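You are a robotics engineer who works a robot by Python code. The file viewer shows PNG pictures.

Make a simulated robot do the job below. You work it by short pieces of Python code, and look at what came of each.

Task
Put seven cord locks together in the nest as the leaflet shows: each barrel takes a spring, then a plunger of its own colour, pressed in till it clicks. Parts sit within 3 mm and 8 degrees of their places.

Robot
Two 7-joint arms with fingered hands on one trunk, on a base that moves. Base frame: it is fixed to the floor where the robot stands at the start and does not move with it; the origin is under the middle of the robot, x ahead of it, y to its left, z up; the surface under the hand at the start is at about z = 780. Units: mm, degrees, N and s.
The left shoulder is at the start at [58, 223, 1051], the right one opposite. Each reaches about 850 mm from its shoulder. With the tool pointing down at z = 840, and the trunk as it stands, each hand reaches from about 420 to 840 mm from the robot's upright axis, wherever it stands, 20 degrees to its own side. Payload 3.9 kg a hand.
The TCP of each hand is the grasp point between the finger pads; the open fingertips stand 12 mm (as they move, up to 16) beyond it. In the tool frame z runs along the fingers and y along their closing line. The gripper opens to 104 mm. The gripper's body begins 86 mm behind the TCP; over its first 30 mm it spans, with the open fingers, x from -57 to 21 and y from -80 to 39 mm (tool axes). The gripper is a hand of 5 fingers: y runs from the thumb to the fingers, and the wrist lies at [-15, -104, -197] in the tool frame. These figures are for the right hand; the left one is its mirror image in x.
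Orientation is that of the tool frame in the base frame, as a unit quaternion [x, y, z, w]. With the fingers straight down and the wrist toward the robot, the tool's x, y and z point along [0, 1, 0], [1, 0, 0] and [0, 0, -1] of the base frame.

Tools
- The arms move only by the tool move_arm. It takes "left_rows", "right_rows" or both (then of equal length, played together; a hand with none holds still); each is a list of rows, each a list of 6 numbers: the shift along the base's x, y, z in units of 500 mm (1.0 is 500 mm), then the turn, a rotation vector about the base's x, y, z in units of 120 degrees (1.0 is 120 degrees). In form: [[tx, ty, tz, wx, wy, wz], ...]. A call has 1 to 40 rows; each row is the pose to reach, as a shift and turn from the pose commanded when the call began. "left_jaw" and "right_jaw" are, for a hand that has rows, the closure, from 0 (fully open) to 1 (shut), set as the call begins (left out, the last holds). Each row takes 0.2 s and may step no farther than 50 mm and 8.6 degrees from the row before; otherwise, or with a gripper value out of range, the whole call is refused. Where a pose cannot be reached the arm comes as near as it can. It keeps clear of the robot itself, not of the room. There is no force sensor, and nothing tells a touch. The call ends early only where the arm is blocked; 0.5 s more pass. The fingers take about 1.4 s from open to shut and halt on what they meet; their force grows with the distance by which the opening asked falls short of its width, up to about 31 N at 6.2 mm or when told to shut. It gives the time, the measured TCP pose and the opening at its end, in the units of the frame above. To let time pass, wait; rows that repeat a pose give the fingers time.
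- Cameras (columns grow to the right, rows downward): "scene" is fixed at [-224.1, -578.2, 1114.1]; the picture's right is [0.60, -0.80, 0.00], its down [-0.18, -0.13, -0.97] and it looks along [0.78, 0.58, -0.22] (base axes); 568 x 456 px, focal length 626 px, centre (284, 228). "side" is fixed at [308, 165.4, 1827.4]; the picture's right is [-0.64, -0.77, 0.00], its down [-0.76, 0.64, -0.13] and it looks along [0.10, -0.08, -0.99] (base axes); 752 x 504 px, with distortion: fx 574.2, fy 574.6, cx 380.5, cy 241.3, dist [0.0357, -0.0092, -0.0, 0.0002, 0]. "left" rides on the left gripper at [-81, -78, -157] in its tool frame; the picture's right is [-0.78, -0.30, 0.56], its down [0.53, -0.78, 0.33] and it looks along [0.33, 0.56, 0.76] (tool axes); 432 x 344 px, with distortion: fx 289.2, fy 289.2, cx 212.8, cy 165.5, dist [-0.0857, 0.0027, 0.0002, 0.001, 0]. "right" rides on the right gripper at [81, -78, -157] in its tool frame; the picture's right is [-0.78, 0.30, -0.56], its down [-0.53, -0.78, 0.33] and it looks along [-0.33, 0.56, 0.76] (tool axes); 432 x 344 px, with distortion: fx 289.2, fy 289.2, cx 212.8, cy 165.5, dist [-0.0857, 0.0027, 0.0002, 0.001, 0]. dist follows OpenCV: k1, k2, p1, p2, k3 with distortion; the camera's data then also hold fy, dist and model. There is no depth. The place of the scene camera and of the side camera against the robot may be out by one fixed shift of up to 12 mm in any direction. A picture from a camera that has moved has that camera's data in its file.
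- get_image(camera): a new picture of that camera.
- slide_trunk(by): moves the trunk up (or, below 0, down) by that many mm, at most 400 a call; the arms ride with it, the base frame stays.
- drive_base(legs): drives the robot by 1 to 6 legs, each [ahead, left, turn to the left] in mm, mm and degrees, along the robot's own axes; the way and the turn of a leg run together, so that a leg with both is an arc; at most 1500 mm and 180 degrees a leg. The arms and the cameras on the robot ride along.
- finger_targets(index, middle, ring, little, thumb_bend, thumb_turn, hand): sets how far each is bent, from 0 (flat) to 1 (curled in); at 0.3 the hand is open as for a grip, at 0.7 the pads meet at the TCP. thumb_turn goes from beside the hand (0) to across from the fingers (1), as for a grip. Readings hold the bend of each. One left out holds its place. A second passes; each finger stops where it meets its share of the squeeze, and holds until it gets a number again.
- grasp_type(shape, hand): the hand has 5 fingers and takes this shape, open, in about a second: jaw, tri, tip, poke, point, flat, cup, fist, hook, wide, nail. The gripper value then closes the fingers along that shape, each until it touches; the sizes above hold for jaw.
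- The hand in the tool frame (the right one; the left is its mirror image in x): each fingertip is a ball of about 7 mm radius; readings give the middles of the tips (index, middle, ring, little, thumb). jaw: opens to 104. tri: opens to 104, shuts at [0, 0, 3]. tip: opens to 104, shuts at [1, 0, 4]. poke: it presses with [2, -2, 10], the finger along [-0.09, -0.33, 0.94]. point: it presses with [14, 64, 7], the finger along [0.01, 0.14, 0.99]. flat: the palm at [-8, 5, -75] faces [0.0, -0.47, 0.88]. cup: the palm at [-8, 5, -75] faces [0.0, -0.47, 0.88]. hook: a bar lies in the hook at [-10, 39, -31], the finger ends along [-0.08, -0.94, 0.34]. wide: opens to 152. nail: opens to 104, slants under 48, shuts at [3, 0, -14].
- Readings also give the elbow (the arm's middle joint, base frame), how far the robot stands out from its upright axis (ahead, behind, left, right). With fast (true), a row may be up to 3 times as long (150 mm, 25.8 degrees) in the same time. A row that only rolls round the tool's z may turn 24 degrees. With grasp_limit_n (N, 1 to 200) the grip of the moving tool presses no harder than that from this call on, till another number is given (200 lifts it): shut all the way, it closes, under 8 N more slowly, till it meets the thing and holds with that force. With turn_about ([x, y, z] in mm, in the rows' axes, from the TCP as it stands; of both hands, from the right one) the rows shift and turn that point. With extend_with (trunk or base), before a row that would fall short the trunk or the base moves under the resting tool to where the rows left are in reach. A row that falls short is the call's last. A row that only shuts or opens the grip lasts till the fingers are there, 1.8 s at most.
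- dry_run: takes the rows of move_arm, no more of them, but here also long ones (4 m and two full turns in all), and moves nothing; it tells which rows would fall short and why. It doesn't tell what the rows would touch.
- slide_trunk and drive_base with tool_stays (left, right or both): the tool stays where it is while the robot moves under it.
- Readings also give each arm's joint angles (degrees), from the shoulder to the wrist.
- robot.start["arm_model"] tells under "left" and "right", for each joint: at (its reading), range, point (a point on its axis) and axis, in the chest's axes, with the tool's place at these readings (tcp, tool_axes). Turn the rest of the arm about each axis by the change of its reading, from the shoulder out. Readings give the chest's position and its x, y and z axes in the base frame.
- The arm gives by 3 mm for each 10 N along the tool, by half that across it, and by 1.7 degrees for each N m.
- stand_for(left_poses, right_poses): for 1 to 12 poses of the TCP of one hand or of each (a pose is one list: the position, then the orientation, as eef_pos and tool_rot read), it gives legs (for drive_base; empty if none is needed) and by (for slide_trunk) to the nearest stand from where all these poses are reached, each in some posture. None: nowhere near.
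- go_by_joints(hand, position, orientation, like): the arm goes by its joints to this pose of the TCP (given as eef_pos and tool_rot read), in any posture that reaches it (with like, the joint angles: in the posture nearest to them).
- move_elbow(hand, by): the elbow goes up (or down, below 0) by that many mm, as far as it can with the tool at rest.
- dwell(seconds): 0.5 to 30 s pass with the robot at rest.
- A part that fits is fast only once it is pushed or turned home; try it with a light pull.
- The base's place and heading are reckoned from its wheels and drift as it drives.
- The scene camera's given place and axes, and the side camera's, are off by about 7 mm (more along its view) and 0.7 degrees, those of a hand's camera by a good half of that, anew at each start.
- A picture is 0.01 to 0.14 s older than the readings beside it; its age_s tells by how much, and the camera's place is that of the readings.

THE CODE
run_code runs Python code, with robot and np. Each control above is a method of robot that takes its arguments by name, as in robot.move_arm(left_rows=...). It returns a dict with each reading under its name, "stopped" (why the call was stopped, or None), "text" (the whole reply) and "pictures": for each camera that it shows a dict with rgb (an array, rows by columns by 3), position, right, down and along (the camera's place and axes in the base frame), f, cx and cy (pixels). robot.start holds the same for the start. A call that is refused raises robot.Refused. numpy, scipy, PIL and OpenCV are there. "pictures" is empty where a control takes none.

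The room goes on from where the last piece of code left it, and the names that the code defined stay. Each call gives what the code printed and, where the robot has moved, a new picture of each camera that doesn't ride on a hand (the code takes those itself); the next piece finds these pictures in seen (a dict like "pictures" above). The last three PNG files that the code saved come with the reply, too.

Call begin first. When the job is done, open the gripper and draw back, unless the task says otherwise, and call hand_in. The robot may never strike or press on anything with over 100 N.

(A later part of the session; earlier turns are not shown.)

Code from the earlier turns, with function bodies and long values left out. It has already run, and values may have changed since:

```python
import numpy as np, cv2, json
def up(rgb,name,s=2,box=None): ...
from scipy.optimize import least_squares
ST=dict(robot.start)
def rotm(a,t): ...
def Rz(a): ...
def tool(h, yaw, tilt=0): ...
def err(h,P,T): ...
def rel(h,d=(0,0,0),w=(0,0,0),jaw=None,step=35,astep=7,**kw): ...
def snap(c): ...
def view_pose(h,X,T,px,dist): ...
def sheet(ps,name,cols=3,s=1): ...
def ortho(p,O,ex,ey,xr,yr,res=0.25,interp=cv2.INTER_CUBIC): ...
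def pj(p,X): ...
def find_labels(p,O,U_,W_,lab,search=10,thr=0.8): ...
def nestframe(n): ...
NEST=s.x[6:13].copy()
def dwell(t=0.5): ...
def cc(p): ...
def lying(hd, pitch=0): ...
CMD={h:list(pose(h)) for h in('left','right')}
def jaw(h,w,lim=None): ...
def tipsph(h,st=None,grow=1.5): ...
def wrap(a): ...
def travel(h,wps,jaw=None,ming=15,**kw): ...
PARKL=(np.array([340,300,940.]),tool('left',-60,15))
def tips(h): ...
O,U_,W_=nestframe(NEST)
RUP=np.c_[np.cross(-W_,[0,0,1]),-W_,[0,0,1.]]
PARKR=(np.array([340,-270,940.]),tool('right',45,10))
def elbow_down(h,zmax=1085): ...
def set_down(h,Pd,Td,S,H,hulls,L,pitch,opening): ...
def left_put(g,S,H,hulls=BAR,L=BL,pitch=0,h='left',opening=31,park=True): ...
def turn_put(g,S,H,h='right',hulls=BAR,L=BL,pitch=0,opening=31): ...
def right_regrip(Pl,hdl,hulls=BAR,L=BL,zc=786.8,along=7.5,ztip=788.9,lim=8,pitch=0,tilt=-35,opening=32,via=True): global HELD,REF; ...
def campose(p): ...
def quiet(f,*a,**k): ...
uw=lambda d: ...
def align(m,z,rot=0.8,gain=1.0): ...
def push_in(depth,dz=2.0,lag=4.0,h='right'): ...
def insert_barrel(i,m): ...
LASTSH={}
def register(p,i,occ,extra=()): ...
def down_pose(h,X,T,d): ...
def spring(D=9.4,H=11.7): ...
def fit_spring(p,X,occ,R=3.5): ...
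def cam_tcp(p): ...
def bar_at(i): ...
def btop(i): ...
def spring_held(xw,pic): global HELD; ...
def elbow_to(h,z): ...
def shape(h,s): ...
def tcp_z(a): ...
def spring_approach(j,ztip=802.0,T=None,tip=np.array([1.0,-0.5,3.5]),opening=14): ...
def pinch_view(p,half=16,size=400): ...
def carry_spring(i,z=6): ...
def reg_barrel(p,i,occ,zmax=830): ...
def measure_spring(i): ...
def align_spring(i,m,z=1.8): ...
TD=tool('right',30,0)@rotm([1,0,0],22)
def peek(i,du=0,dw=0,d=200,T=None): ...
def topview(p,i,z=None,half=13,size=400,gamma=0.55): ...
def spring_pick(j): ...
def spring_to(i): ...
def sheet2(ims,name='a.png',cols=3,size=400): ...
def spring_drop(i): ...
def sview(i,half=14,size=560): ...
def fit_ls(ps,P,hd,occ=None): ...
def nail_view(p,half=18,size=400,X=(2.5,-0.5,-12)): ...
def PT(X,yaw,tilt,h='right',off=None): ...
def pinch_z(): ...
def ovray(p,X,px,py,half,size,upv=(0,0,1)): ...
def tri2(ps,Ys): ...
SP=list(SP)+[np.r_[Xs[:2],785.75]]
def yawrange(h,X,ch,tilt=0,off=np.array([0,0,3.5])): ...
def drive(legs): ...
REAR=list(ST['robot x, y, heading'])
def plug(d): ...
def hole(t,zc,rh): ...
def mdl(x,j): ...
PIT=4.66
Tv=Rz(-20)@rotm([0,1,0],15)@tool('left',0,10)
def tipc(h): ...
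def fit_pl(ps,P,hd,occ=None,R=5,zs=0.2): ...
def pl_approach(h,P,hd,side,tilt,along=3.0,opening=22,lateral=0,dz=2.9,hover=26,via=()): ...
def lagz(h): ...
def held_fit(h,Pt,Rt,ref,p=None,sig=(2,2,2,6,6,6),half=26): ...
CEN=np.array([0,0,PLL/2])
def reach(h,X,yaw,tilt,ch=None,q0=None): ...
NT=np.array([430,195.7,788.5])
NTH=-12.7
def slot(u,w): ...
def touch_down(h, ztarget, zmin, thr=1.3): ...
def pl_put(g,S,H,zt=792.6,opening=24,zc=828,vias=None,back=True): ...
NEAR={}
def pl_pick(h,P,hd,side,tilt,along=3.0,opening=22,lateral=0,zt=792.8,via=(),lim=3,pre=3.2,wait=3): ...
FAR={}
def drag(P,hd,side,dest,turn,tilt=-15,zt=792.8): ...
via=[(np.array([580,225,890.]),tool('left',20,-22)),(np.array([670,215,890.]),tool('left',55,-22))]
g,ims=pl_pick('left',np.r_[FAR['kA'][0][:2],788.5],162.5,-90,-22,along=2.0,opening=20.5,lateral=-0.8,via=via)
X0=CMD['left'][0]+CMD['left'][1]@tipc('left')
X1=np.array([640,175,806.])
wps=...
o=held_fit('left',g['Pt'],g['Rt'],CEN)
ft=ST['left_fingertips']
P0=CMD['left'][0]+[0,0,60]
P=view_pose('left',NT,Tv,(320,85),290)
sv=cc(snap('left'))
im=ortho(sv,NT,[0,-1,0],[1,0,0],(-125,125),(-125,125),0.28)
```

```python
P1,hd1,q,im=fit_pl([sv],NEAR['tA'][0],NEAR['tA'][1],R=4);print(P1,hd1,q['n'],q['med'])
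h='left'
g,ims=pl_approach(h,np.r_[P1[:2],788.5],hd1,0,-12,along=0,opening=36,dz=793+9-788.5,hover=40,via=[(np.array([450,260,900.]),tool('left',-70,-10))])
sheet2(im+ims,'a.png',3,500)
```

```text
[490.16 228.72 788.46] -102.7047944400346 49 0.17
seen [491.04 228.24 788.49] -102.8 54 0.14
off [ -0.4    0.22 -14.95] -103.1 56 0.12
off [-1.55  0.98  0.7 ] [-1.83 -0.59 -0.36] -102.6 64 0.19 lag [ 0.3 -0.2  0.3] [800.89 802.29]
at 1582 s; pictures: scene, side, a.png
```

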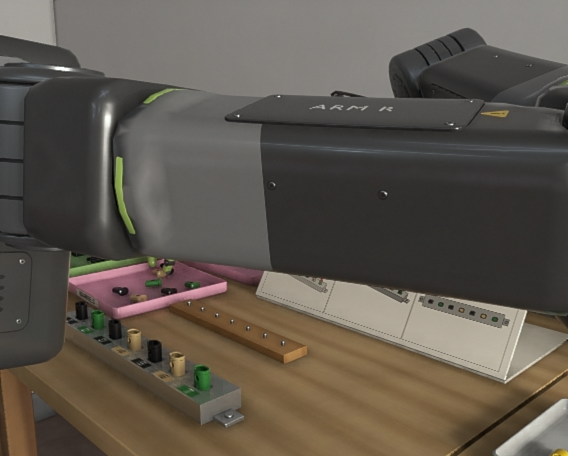

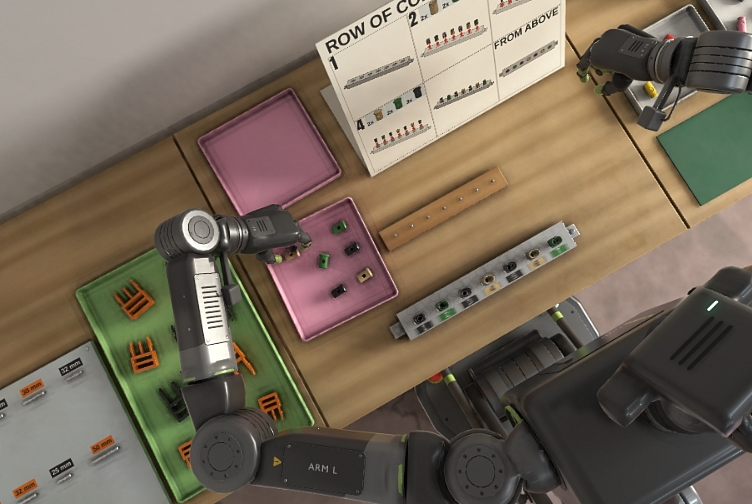

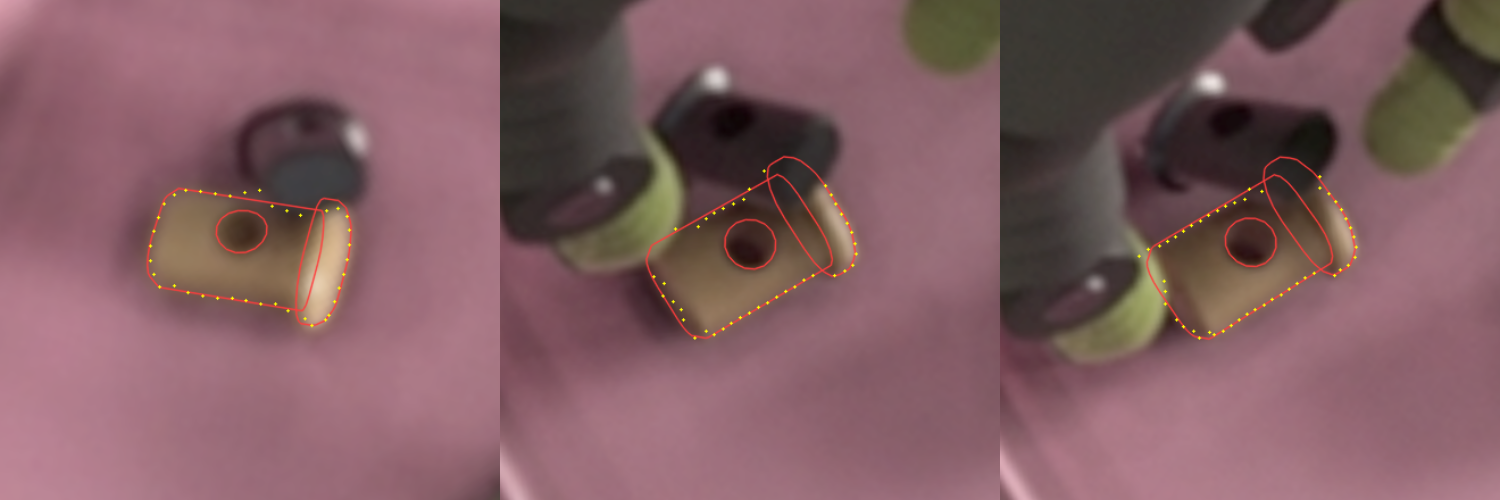

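```python
rel(h,np.r_[0.8*g['d'][:2],0]);touch_down(h,793,792.2)
jaw(h,0,3);dwell(2);ft=ST[h+'_fingertips'];print('tips apart',ft[0][1]-ft[4][1]);v=[nail_view(snap(h),half=34,X=(-1,-0.5,5))]
if ft[0][1]-ft[4][1]>33:
    rel(h,[0,0,1.6],step=1);dw=Rz(NTH)@[-1,0,0]
    rel(h,dw*16,step=2);dwell();v.append(nail_view(snap(h),half=34,X=(-1,-0.5,5)))
    rel(h,dw*44,step=5);dwell();ft=ST[h+'_fingertips'];print('tips apart',ft[0][1]-ft[4][1])
    rel(h,[0,0,-1.2]);jaw(h,36,8);dwell(0.5);rel(h,[0,0,26],step=6);dwell()
    a=cc(snap(h));Pl,hdl,q,im=fit_pl([a],np.r_[(g['P']+dw*60)[:2],788.5],g['hd'],tipsph(h,grow=1),R=6);print('lies',Pl,hdl,q['n'],q['med']);NEAR['tA']=(Pl,hdl)
    P0=CMD['left'][0]+[0,0,45];P=view_pose('left',NT+[25,15,0],Tv,(320,85),270)
    print(travel('left',[(P0,CMD['left'][1]),(P0+[0,30,10],tool('left',-70,-10)),(P,Tv)]));dwell();sv=cc(snap('left'))
    v.append(ortho(sv,NT+[25,15,0],[0,-1,0],[1,0,0],(-100,100),(-100,100),0.25))
sheet2(v[:2],'b.png',2);up(v[-1],'a.png',1)
```

```text
down -1.0 [(794.2, 1.2), (793.4, 0.5), (792.4, 1.0)]
tips apart 36.599999999999994
tips apart 38.099999999999994
lies [430.88 241.47 788.46] -103.37426385674804 59 0.14
{'hand': 451, 'leaf': 201, 'low': 157, 'marg': 19, 'ikerr': 0, 'cam': 999}
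at 1605 s; pictures: scene, side, b.png, a.png
```

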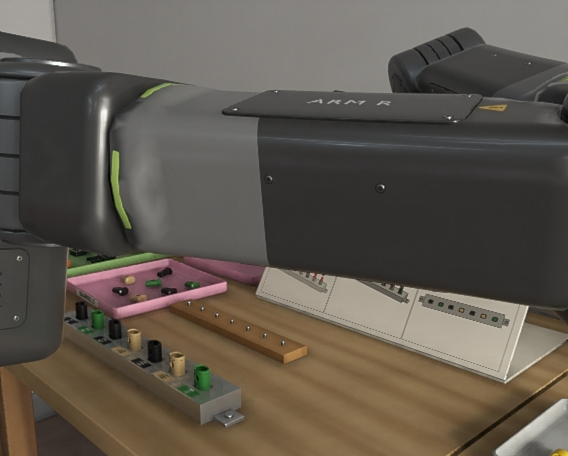

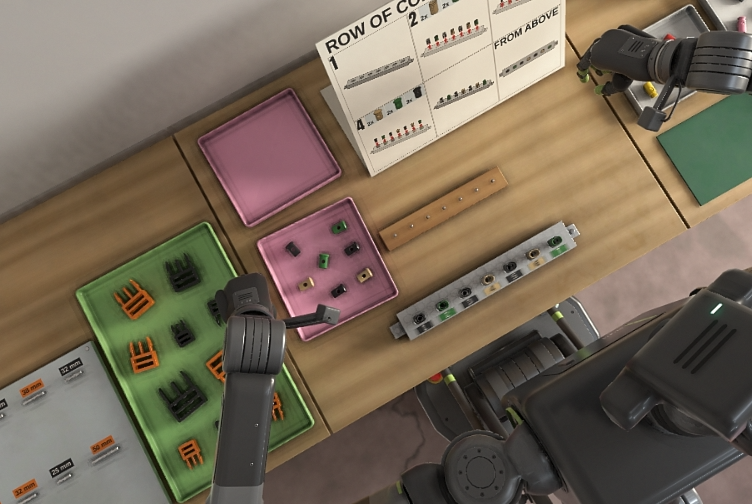

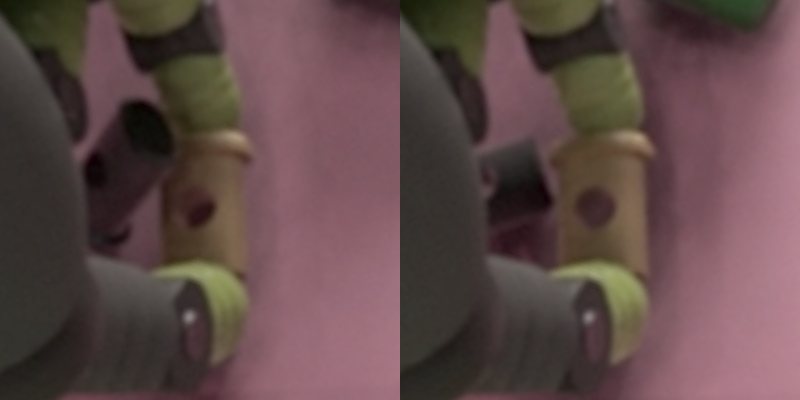

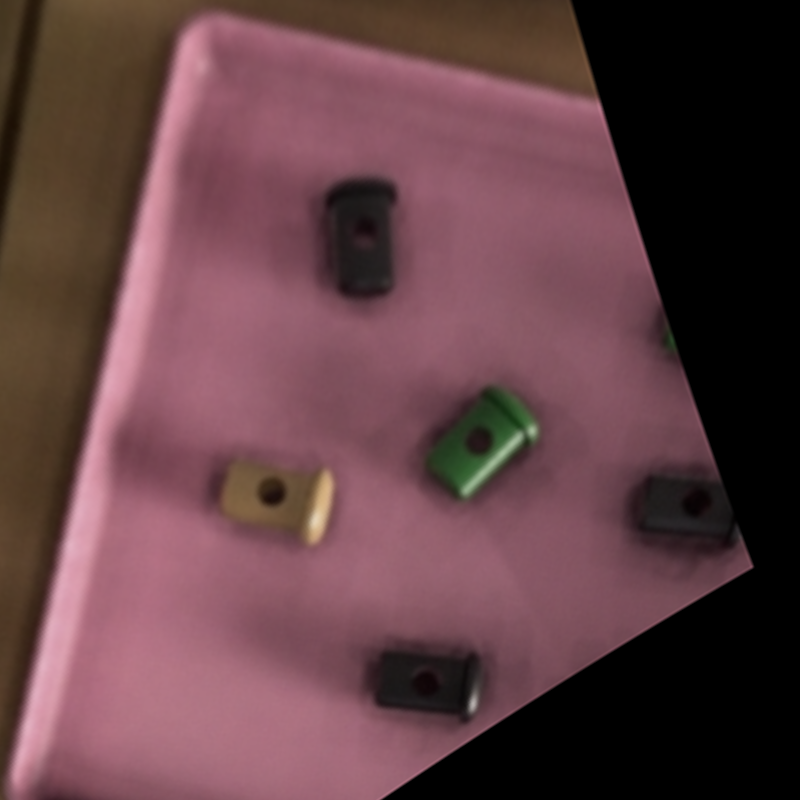

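```python
P1,hd1,q,im=fit_pl([sv],[495.5,220,788.5],3,R=4);print(P1,hd1,q['n'],q['med'])
Pl,hdl,ims0=drag(np.r_[P1[:2],788.5],hd1,0,[488,219],-100,tilt=-10);NEAR['kA']=(Pl,hdl)
sheet2(ims0,'a.png',4)
P0=CMD['left'][0]+[0,0,60]
print(travel('left',[(P0,CMD['left'][1]),(np.array([556,262,940.]),PARKL[1])]),ST['left_elbow'])
```

```text
[495.11 220.49 788.46] 3.435284730653581 55 0.17
seen [495.45 222.29 788.46] 3.5 67 0.21
off [  0.47  -0.04 -14.5 ] 3.2 57 0.18
off [-1.67  0.7   0.04] [ 0.8  -1.6   0.25] 3.8 63 0.14 lag [-1.7 -0.2 -0. ] [795.49 795.73]
down 0.2 [(793.5, -1.0), (792.6, -0.4), (791.7, 0.6)]
tips apart 37.8
{'hand': 409, 'leaf': 160, 'low': 110, 'marg': 21, 'ikerr': 0, 'cam': 999}
tips apart 37.0 [793.93 794.18]
lies [488.61 216.04 788.48] -99.60251723198809 62 0.23
{'hand': 470, 'leaf': 168, 'low': 163, 'marg': 26, 'ikerr': 0, 'cam': 999} [225.7, 496.0, 1059.0]
at 1635 s; pictures: scene, side, a.png
```

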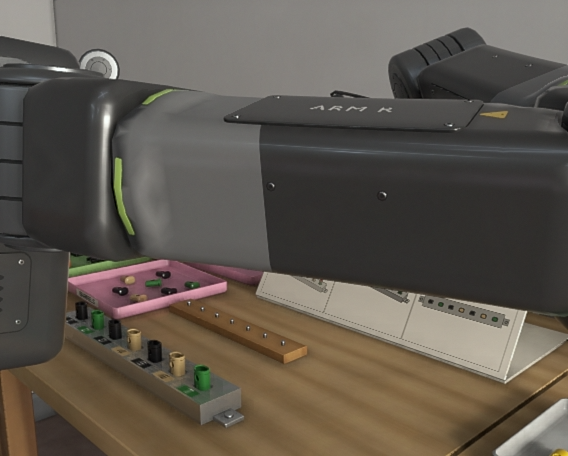

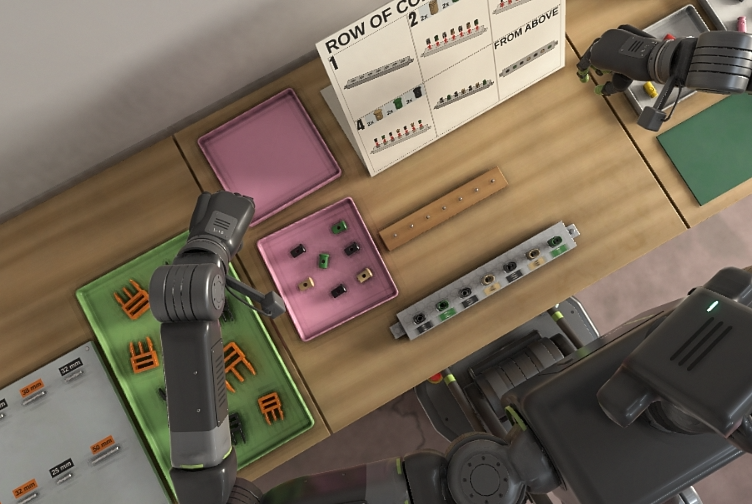

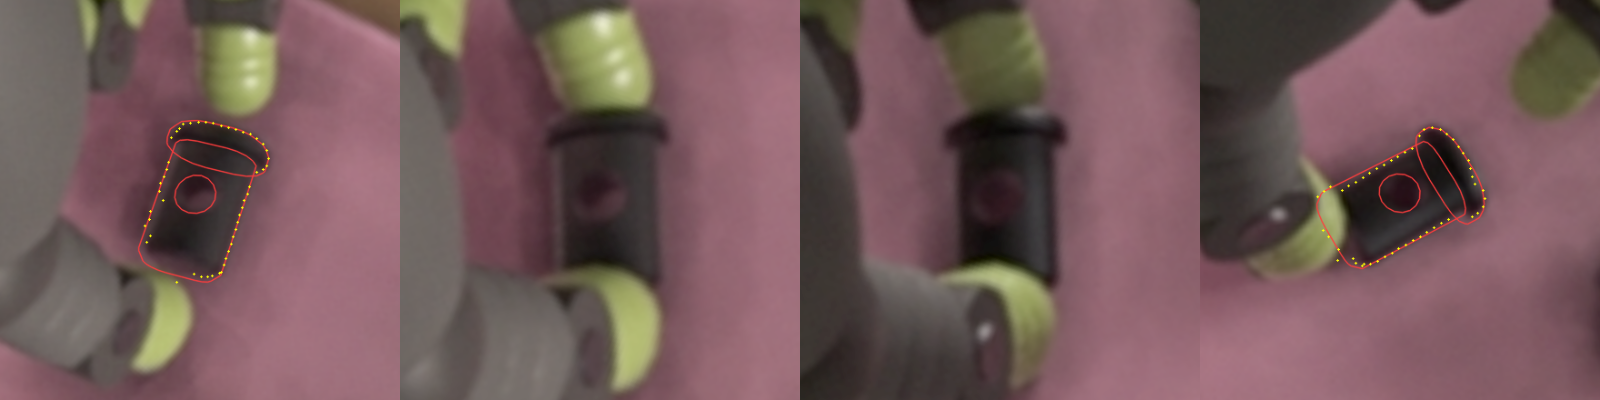

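```python
drive([[-99,0,0]])
print(travel('right',[(CMD['right'][0]+[110,40,20],CMD['right'][1])]),ST['right_elbow'])
x,y,hd_=ST['robot x, y, heading'];d=Rz(-hd_)@np.r_[REAR[0]-x,REAR[1]-y,0];print(d)
drive([[float(d[0]),float(d[1]),0]])
print(ST['right_elbow'],ST['left_elbow'])
print(np.array(SP))
```

```text
None [-108.1, 7.4, -10.1] [-98.5, 8.4, 1071.3] [460.3 279.6 940. ] [ 280.9 -314.4  915.4]
{'hand': 438, 'leaf': 99, 'low': 204, 'marg': 22, 'ikerr': 0, 'cam': 232} [66.2, -497.4, 1063.1]
[-129.53   -1.03    0.  ]
None [-243.4, 35.2, -9.9] [-227.1, 30.1, 1070.7] [332.1 303.  939.8] [ 263.7 -252.6  935.8]
[-58.5, -476.0, 1062.8] [1.0, 534.2, 1055.1]
[[ 402.37   66.47  797.7 ]
 [ 395.7    32.31  797.7 ]
 [ 389.03   -1.85  797.7 ]
 [ 382.35  -36.01  797.7 ]
 [ 375.68  -70.17  797.7 ]
 [ 369.01 -104.33  797.7 ]
 [ 362.34 -138.49  797.7 ]
 [ 163.84 -242.85  785.75]]
at 1641 s; pictures: scene, side
```

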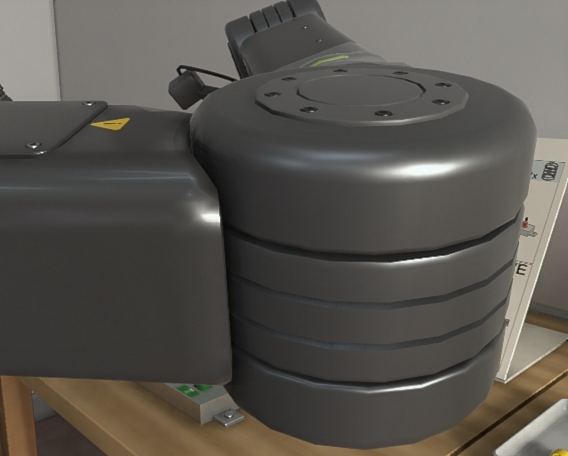

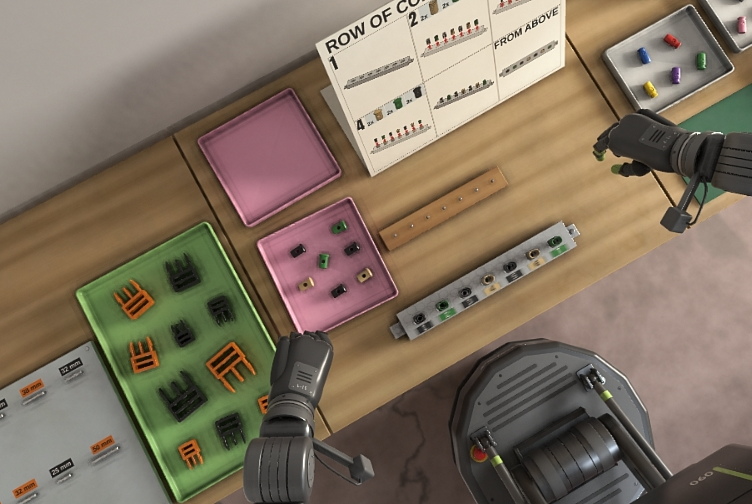

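```python
views=[]
for i,dz in((7,215),(5,215),(3,215),(1,215)):
    P=down_pose('right',btop(i)-W_*10,TD,dz);travel('right',[(P,TD)]);dwell();p=cc(snap('right'))
    O=nestframe(NEST)[0];p['lab']=find_labels(p,O,U_,W_,[(NEST[4]*(j-3),0) for j in range(7)],search=12);views.append(p);print(i,{k:round(v[1],2) for k,v in p['lab'].items()})
def rs(x):
    N=np.array(NEST,float);N[[0,1,2,3]]+=x;O,U,W=nestframe(N);out=[]
    for p in views:
        for i,v in p['lab'].items(): out+=list(pj(p,O+U*N[4]*(i-3))[0]-v[0])
    return np.r_[out,x[2]*1.0]
s=least_squares(rs,np.zeros(4));print(s.x,np.sqrt(np.mean(s.fun**2)),NEST)
```

```text
7 {4: 0.97, 5: 0.95, 6: 0.97}
5 {2: 0.96, 3: 0.96, 4: 0.97, 5: 0.86, 6: 0.95}
3 {0: 0.94, 1: 0.94, 2: 0.97, 3: 0.84, 4: 0.95}
1 {0: 0.95, 1: 0.93, 2: 0.94}
[ 1.08  1.94 -0.27  0.26] 1.0316785431530489 [215.85  -6.05 801.98 -10.56  46.16   0.     0.  ]
at 1647 s; pictures: scene, side
```

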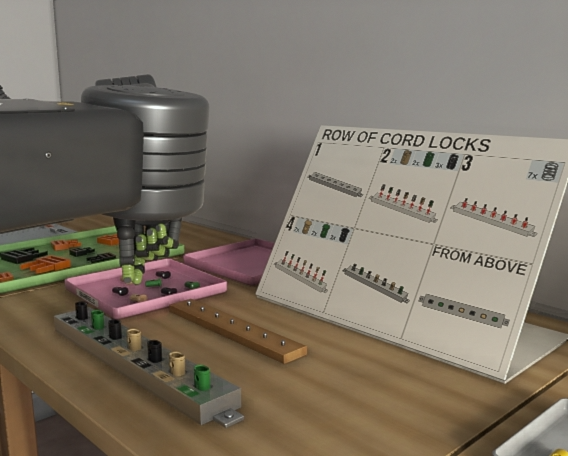

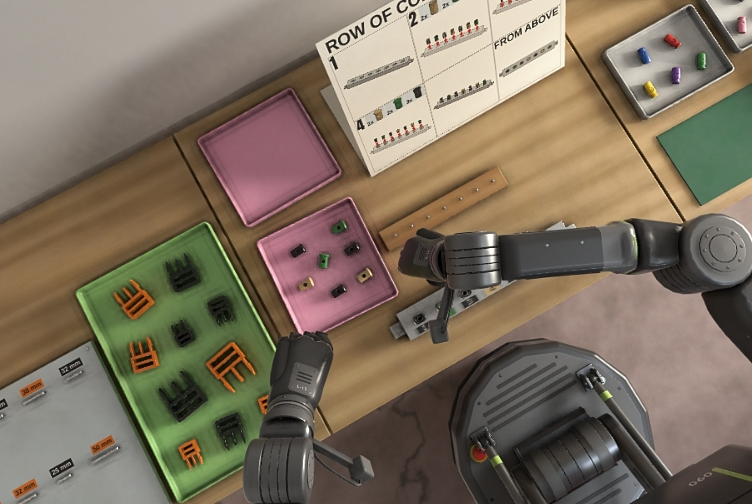

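```python
O0=np.array(NEST[:3],float);dR=Rz(0.26);sh=np.array([1.08,1.94,0])
NEST=np.array(NEST,float);NEST[:2]+=sh[:2];NEST[3]+=0.26
_,U_,W_=nestframe(NEST);RUP=dR@RUP;SP=[O0+sh+dR@(np.array(s_)-O0) for s_ in SP[:7]];LASTSH.clear()
RK=[]
for X in(SP[1],SP[3]):
    P=down_pose('right',np.r_[X[:2],792]-W_*30,TD,235);print(travel('right',[(P,TD)]));dwell();RK.append(cc(snap('right')))
RC=np.r_[SP[2][:2],792]
im=[ortho(p,RC,U_,W_,(-100,100),(-35,35),0.14) for p in RK];up(np.vstack(im),'a.png',1);print([uw(p['position']-RC) for p in RK],[uw(s_-RC) for s_ in SP])
```

```text
Traceback (most recent call last):
  File "code166", line 6, in <module>
    P=down_pose('right',np.r_[X[:2],792]-W_*30,TD,235);print(travel('right',[(P,TD)]));dwell();RK.append(cc(snap('right')))
                                                             ~~~~~~^^^^^^^^^^^^^^^^^^
  File "code24", line 20, in travel
    if c['hand']<ming or c['leaf']<20 or c['low']<28 or c['ikerr']>6: raise RuntimeError('path check '+str(c))
                                                                      ^^^^^^^^^^^^^^^^^^^^^^^^^^^^^^^^^^^^^^^^
RuntimeError: path check {'hand': 123, 'leaf': 61, 'low': 178, 'marg': 6, 'ikerr': 30, 'cam': 508}
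at 1647 s; pictures: none, as the robot has not moved
```

```python
TPK=tool('right',NEST[3],-35);RK=[]
for X in((SP[3]+SP[4])/2,(SP[2]+SP[3])/2+U_*20-W_*25):
    P=np.r_[X[:2],835]+U_*20;print(reach('right',np.r_[X[:2],800],NEST[3],-35));print(travel('right',[(P,TPK)]),ST['right_elbow']);dwell();RK.append(cc(snap('right')))
RC=np.r_[SP[3][:2],792]
im=[ortho(p,RC,U_,W_,(-100,100),(-35,35),0.14) for p in RK];up(np.vstack(im),'a.png',1);print([uw(p['position']-RC) for p in RK],[uw(s_-RC) for s_ in SP])
print([(reach('right',np.r_[((SP[j]+SP[j+1])/2)[:2],800],-10.3,-35),reach('left',np.r_[((SP[j]+SP[j+1])/2)[:2],801],-10.3,-25)) for j in range(6)])
```

```text
(46, 81)
{'hand': 141, 'leaf': 96, 'low': 117, 'marg': 24, 'ikerr': 0, 'cam': 351} [27.6, -381.3, 973.2]
(45, 105)
{'hand': 285, 'leaf': 118, 'low': 115, 'marg': 51, 'ikerr': 0, 'cam': 350} [21.3, -382.7, 970.5]
[array([ 57.9, -82.9, 220.5]), array([  43.7, -108.4,  220.2])] [array([-104.4,    0.9,    5.7]), array([-69.6,   0.6,   5.7]), array([-34.8,   0.3,   5.7]), array([-0. ,  0. ,  5.7]), array([34.8, -0.3,  5.7]), array([69.6, -0.6,  5.7]), array([104.4,  -0.9,   5.7])]
[((30, 81), (55, 83)), ((35, 81), (56, 82)), ((41, 81), (52, 82)), ((46, 81), (48, 82)), ((50, 82), (43, 82)), ((55, 82), (38, 82))]
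at 1651 s; pictures: scene, side, a.png
```

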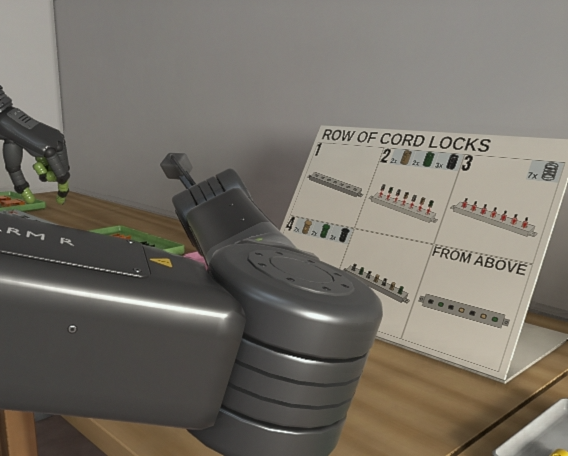

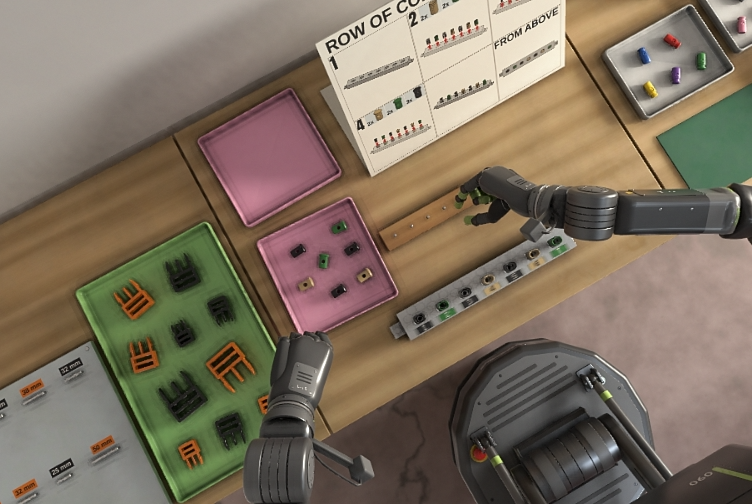

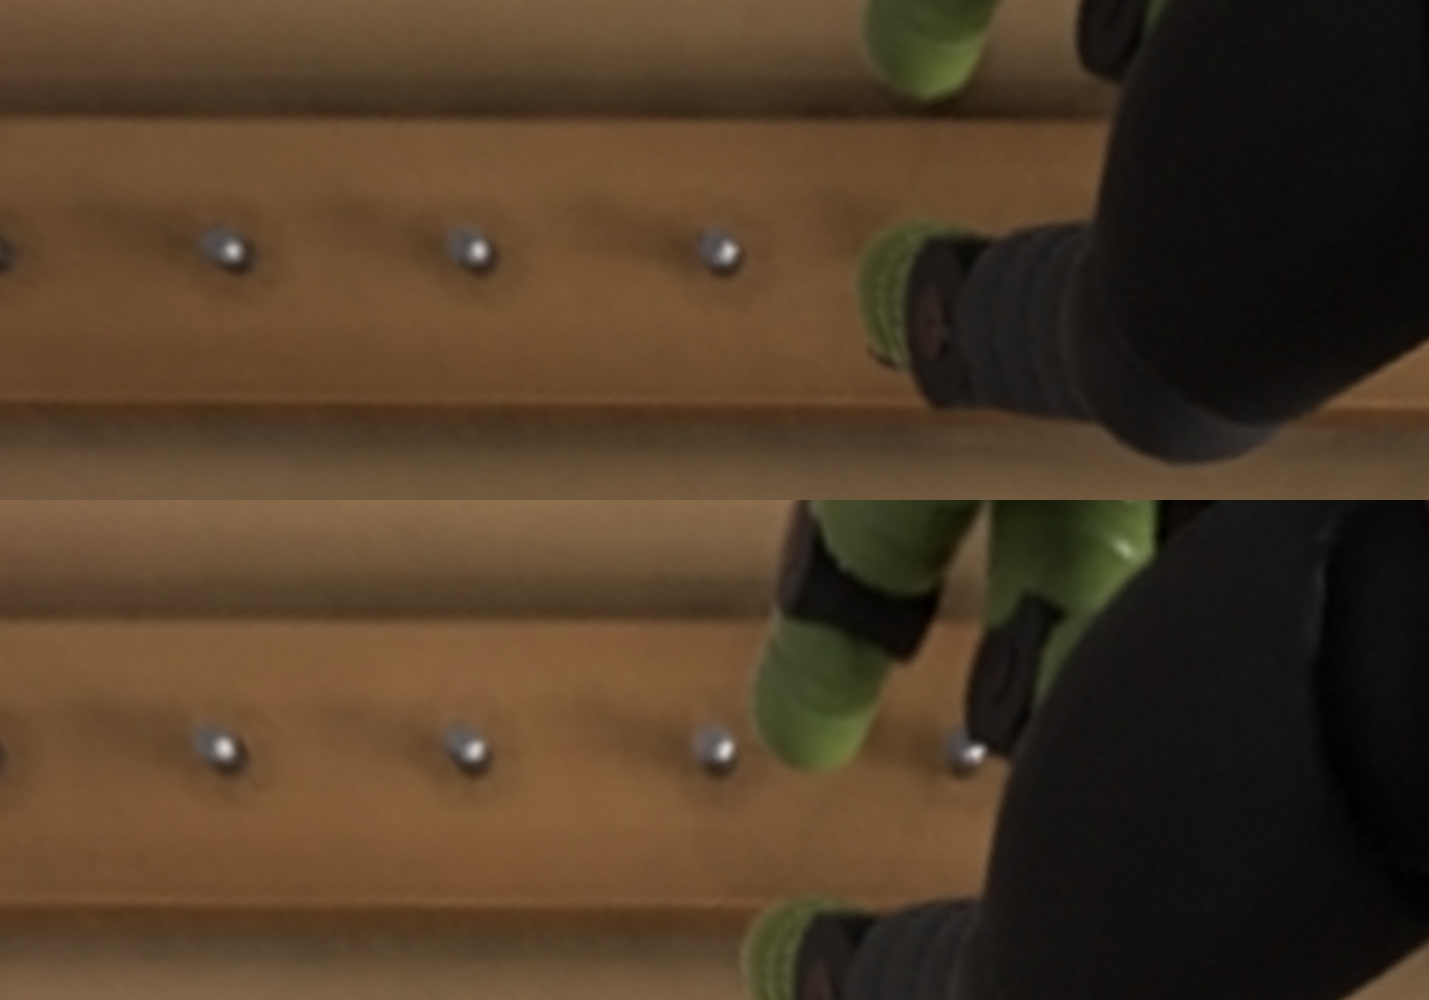

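```python
print(travel('right',[(CMD['right'][0]+[0,-20,40],CMD['right'][1]),PARKR]));elbow_down('right');print(ST['right_elbow'])
P=view_pose('left',NT+[0,-15,0],Tv,(305,100),330);print(travel('left',[(P,Tv)]));dwell();sv=cc(snap('left'));ims=[]
for k,(P0,h0) in list(NEAR.items()):
    P1,hd1,q,im=fit_pl([sv],np.r_[P0[:2]+[4,2],788.5],h0,R=6);print(k,P1-P0,round(hd1,1),q['n'],q['med']);NEAR[k]=(np.r_[P1[:2],788.5],hd1);ims+=im
sheet2(ims,'a.png',4,300)
```

```text
{'hand': 295, 'leaf': 126, 'low': 127, 'marg': 49, 'ikerr': 0, 'cam': 249}
[-21.1, -447.0, 1064.3]
{'hand': 393, 'leaf': 281, 'low': 259, 'marg': 27, 'ikerr': 0, 'cam': 999}
tB [ 2.45  1.61 -0.03] -94.6 58 0.2
kB [ 3.82  0.61 -0.01] -96.8 47 0.22
kC [ 3.35  1.66 -0.02] -97.8 49 0.24
gA [2.93 1.87 0.03] -44.5 47 0.3
gB [4.42 1.55 0.  ] -103.4 48 0.27
tA [3.12 2.73 0.01] -103.5 44 0.19
kA [ 3.06  1.68 -0.  ] -97.3 41 0.28
at 1657 s; pictures: scene, side, a.png
```

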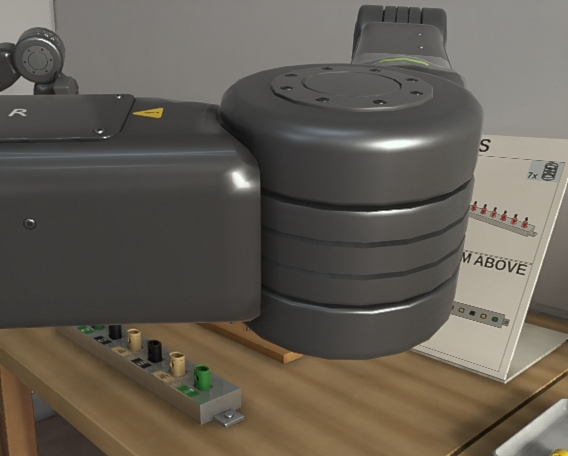

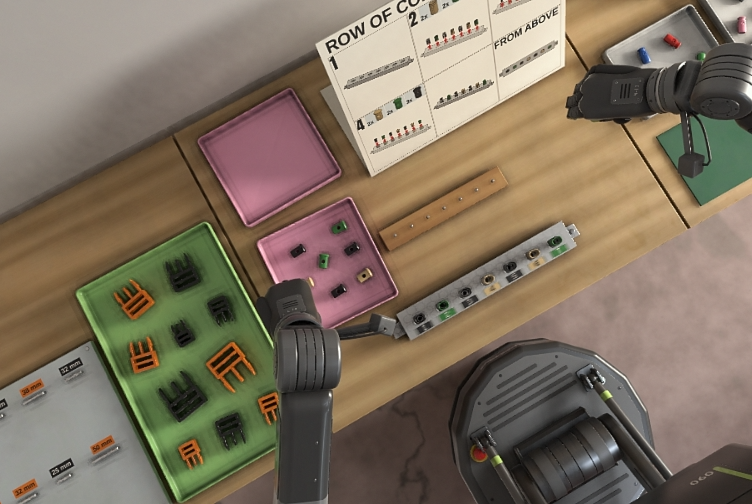

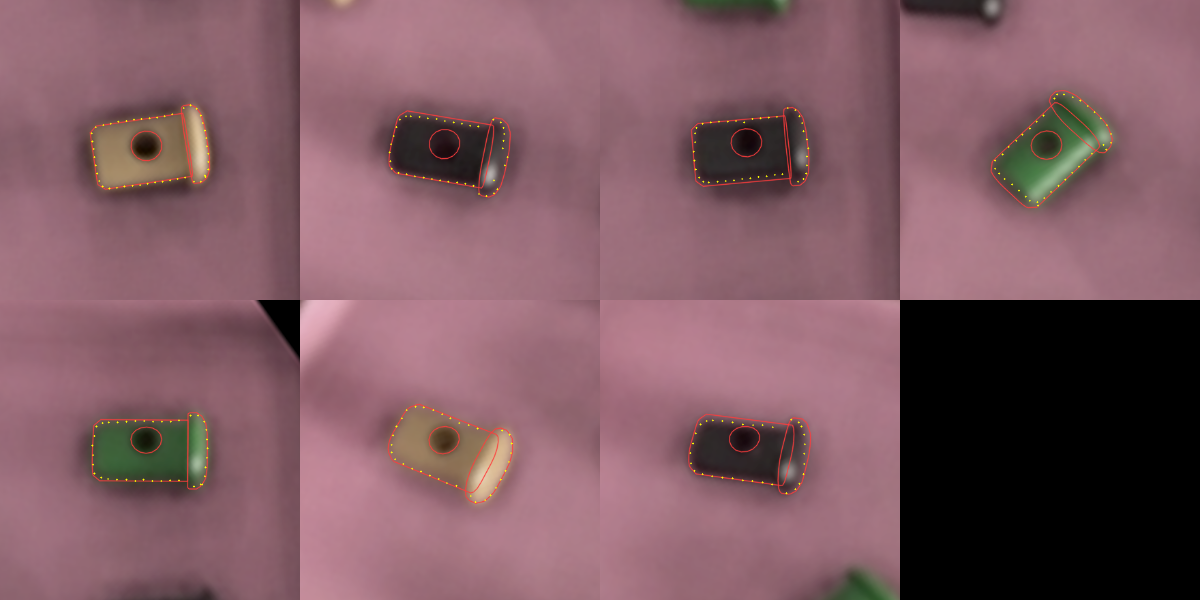

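```python
RM=np.r_[((SP[2]+SP[3])/2)[:2],792]-W_*1.4   # rack centre line, midway between two pins
def rack_edges(p,ur):
    im=ortho(p,RM,U_,W_,ur,(-30,30),0.2).astype(np.float32);col=cv2.GaussianBlur(np.median(im,axis=1)[:,None,:],(1,5),0)[:,0];gr=np.linalg.norm(np.gradient(col,axis=0),axis=1)
    ws=30-0.2*np.arange(len(gr));m=(ws>15)&(ws<25);k=np.where(m)[0][gr[m].argmax()];a,b,c=gr[k-1:k+2];return ws[k]-0.2*0.5*(a-c)/(a-2*b+c),b
def to_rack(g,e=7.5):
    h='left';H=NEST[3]-90;Td=tool(h,wrap(H+90),g['tilt']);S=RM+W_*(20-e)-U_*2.0;Pd=S-Td@g['Pt'];Pd[2]=801.2-(Td@tipc(h))[2]
    P_,T_=CMD[h];up_=P_.copy();up_[2]=826;e_=Pd.copy();e_[2]=826
    print(travel(h,[(up_,T_),((up_+e_)/2,tool(h,(g['yaw']+wrap(H+90))/2,g['tilt'])),(e_,Td),(Pd+[0,0,9],Td)],step=22,astep=6));dwell()
    return rack_check(g)
def rack_check(g):
    h='left';p=cc(snap(h));P_,T_=campose(p);o=held_fit(h,g['Pt'],g['Rt'],CEN,p=p);ft=ST[h+'_fingertips'];X=P_+T_@o[0]
    we,st=rack_edges(p,(22,55));d=X-RM;hv=T_@o[1][:,2];hd=np.degrees(np.arctan2(hv[1],hv[0]))
    print('in hand',o[0]-g['Pt'],o[3]['n'],'sep',round(ft[0][1]-ft[4][1],1),'edge',round(we,1),round(st,1),'u %.1f to edge %.1f z %.1f hd %.1f'%(d@U_,we-d@W_,d[2],hd))
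    if o[3]['n']<14: sheet2([o[4]],'a.png',1);raise RuntimeError('not in hand?')
    return dict(u=d@U_,e=we-d@W_,hd=hd,we=we,o=o,p=p)
g,ims=pl_pick('left',NEAR['tB'][0],NEAR['tB'][1],90,-25,zt=792.5)
r=to_rack(g)
sheet2(ims+[r['o'][4],ortho(r['p'],RM,U_,W_,(-30,60),(-45,45),0.2)],'a.png',4)
```

```text
seen [379.54 152.04 788.5 ] -96.5 63 0.12
off [ -0.73   0.97 -13.98] -95.7 33 0.1
off [ 0.88 -1.17  0.17] [-1.09  0.85 -0.52] -95.9 51 0.08 lag [ 0.3 -0.1  0.1] [793.71 794.61]
base -0.1 lag 3.8 tips [792.47 794.41] [0.7, 19.8, 4.5] [-1.1, -19.0, 3.1]
pinch in part frame [ 1.06  3.6  16.54]
closed: lag 3.4 tips [792.33 793.47] [-0.9, 9.6, 4.4] [-1.5, -16.2, 3.3]
held [-0.16  0.15 -0.34] [-2.47 -2.    1.68] 37 0.05 tips apart 26.2 12.6
creep [-0.03 -0.04 -0.06] [ 0.47 -0.15  0.55] 26.2
{'hand': 188, 'leaf': 75, 'low': 109, 'marg': 46, 'ikerr': 0, 'cam': 999}
in hand [ 0.15 -0.05  0.29] 39 sep 26.2 edge 18.8 8.0 u -2.4 to edge 6.9 z 16.2 hd -100.2
at 1677 s; pictures: scene, side, a.png
```

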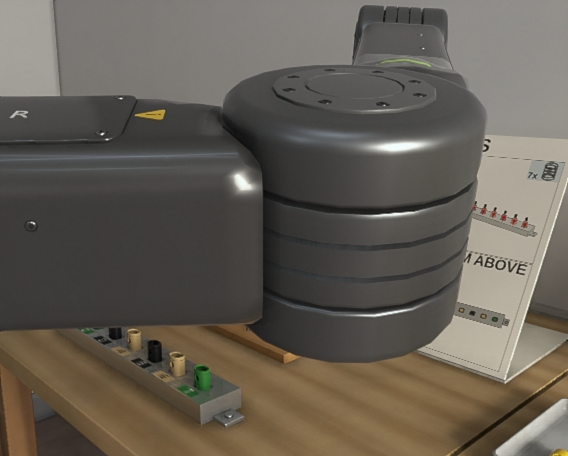

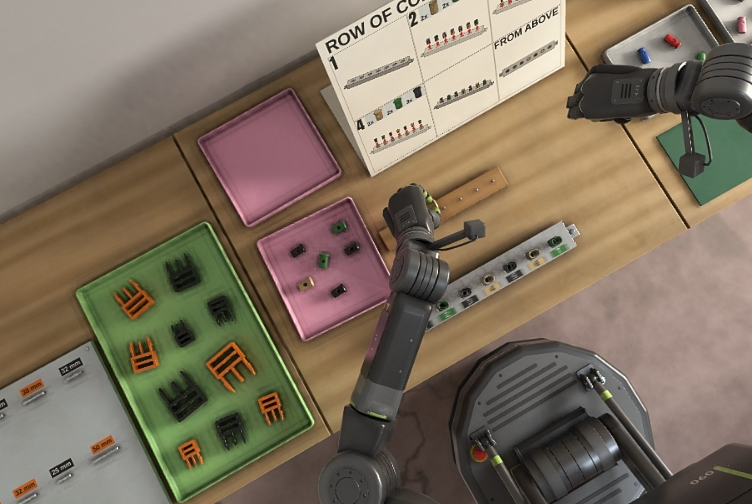

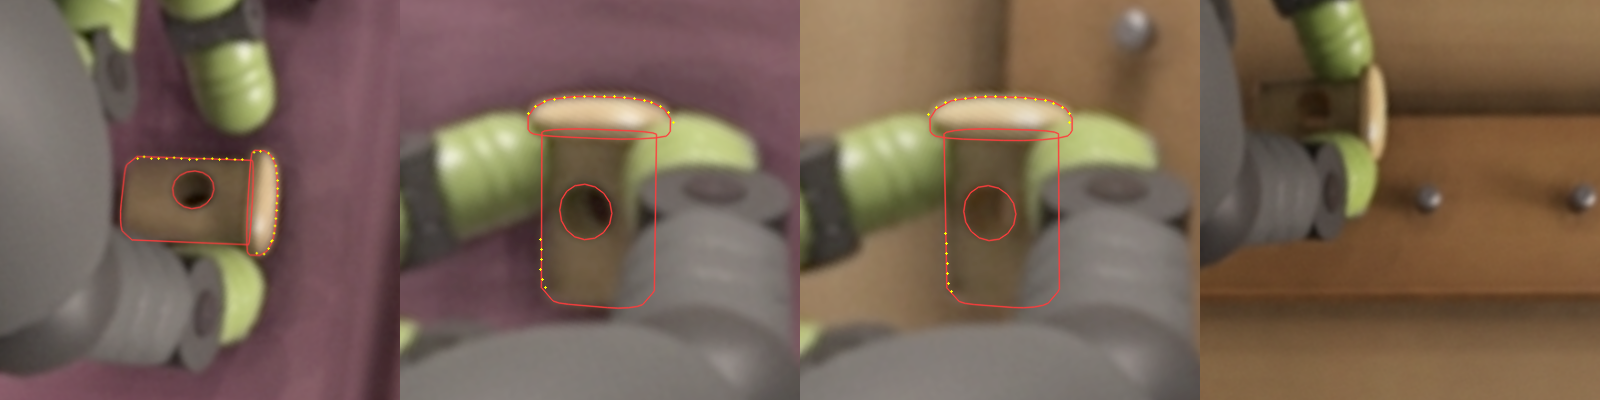

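```python
def rack_put(g,r,e=7.7):
    h='left';rel(h,W_*(r['e']-e)*0.9+U_*(-2-r['u'])*0.8);dwell()
    z=(CMD[h][0]+CMD[h][1]@tipc(h))[2]+lagz(h)*0.6;rel(h,[0,0,803.5-z],step=2.5);dwell();r=rack_check(g)
    if abs(r['e']-e)>0.9: rel(h,W_*(r['e']-e)*0.8);dwell();r=rack_check(g)
    if r['e']<5.5: raise RuntimeError('too near the edge')
    touch_down(h,801.2,800.2);r=rack_check(g)
    if r['e']<5.3: raise RuntimeError('too near the edge')
    jaw(h,17,3);dwell(1);jaw(h,23,8);dwell(0.5);rel(h,[0,0,20],step=4);rel(h,-U_*8+W_*-8+[0,0,6]);dwell()
    a=cc(snap(h));S=RM+U_*r['u']+W_*(r['we']-r['e'])+[0,0,5.4];Pl,hdl,q,ims=fit_pl([a],S,NEST[3]-90,tipsph(h,grow=1));we,_=rack_edges(a,(22,55))
    print('lies u %.1f to edge %.1f hd %.1f'%((Pl-RM)@U_,we-(Pl-RM)@W_,hdl),q['n'],q['med'])
    travel(h,[(CMD[h][0]+[0,0,50],CMD[h][1]),PARKL]);return Pl,hdl,ims
Pl,hdl,ims=rack_put(g,r);del NEAR['tB']
sheet2(ims,'a.png',1,500)
```

```text
in hand [-0.04 -0.03 -0.18] 35 sep 26.2 edge 19.4 8.7 u -1.4 to edge 7.4 z 7.2 hd -100.5
down -1.1 [(801.3, 0.6), (800.4, 0.2)]
in hand [-0.04  0.01 -0.16] 36 sep 26.2 edge 18.4 8.5 u -0.6 to edge 7.5 z 5.7 hd -100.5
lies u 0.3 to edge 7.8 hd -100.9 60 0.13
at 1691 s; pictures: scene, side, a.png
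```

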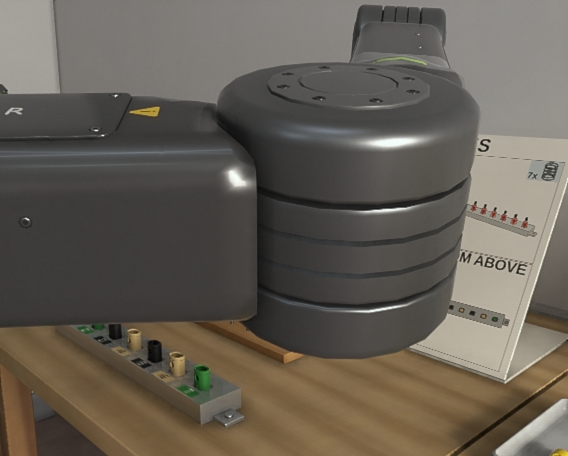

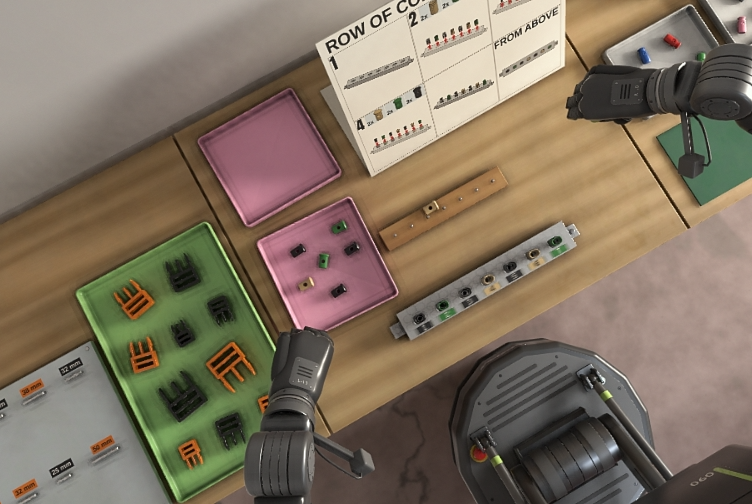

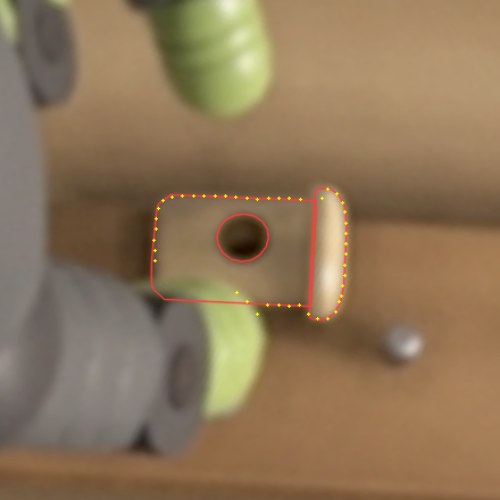

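```python
def TR(hd,rho=6,tilt=-35): return rotm(Rz(hd)@[1,0,0],-rho)@tool('right',hd+90,tilt)
def right_approach(P,hd,along=1.0,opening=21.5,zp=799.2,rho=6):
    h='right';P=np.r_[P[:2],797.9];T=TR(hd,rho);off=U_*10-W_*8
    travel(h,[(P+off+[0,-50,105],tool(h,hd+100,-15)),(P+off+[0,0,60],T),(P+off+[0,0,26],T)],jaw=1-opening/104);dwell()
    a=cc(snap(h));P2,hd2,q,ims=fit_pl([a],P,hd,tipsph(h,grow=1));we,_=rack_edges(a,(-60,-22));print('seen',uw(P2-P),round(hd2,1),q['n'],q['med'],'to edge %.1f'%(we-(P2-RM)@W_))
    if q['n']<25 or np.linalg.norm(P2-P)>6 or abs(hd2-hd)>8: sheet(ims,'a.png',1);raise RuntimeError('fit doubtful')
    T=TR(hd2,rho);Gf=lambda P2:np.r_[(P2+Rz(hd2)@[along,0,0])[:2],zp+2.3]-T@tipc(h)
    G=Gf(P2);d=G-cam_tcp(a);d[2]=G[2]-tcp_z(a);w=err(h,G,T)[1]
    rel(h,np.r_[d[:2],d[2]+13],w,step=8);dwell()
    a=cc(snap(h));P3,hd3,q,im2=fit_pl([a],P2,hd2,tipsph(h,grow=1),R=2.5);G=Gf(P3);d=G-cam_tcp(a);d[2]=G[2]-tcp_z(a);print('off',uw(d),round(hd3,1),q['n'],q['med'])
    if np.linalg.norm(d[:2])>3.5: sheet(ims+im2,'a.png',2);raise RuntimeError('far off')
    rel(h,np.r_[0.7*d[:2],0]);rel(h,[0,0,0.5*(d[2]-13)],step=3);dwell()
    for k in range(3):
        a=cc(snap(h));P3,hd3,q,im3=fit_pl([a],P3,hd3,tipsph(h,grow=1),R=2.0);G=Gf(P3);d=G-cam_tcp(a);d[2]=G[2]-tcp_z(a);print('off',uw(d),round(hd3,1),q['n'],q['med'])
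        if np.linalg.norm(d[:2])<0.9:break
        rel(h,np.r_[0.75*d[:2],0]);dwell()
    touch_down(h,zp,zp-1.0)
    a=cc(snap(h));P4,hd4,q,im=fit_pl([a],P3,hd3,tipsph(h,grow=1),R=2);P_,T_=campose(a);Pt=T_.T@(P4-P_);Rt=T_.T@lying(hd4,PIT)
    e=Rt.T@(tipc(h)-Pt);print('pinch in part frame',e+CEN,'tips',tips(h)[:,2],'lag',lagz(h))
    return dict(Pt=Pt,Rt=Rt,e=e),ims+im
gr,ims=right_approach(Pl,hdl)
sheet2(ims,'a.png',2,560)
```

```text
seen [-2.6  0.4 -0. ] -100.2 61 0.1 to edge 8.4
off [ -0.   -1.  -13.6] -100.2 46 0.11
off [ 0.   0.2 -2.5] -99.5 64 0.13
down 0.2 [(800.4, -0.4), (799.5, 0.6), (798.6, 1.2), (797.7, 1.4)]
pinch in part frame [-0.84  0.2  14.04] tips [796.68 802.97] lag 1.6
at 1704 s; pictures: scene, side, a.png
```

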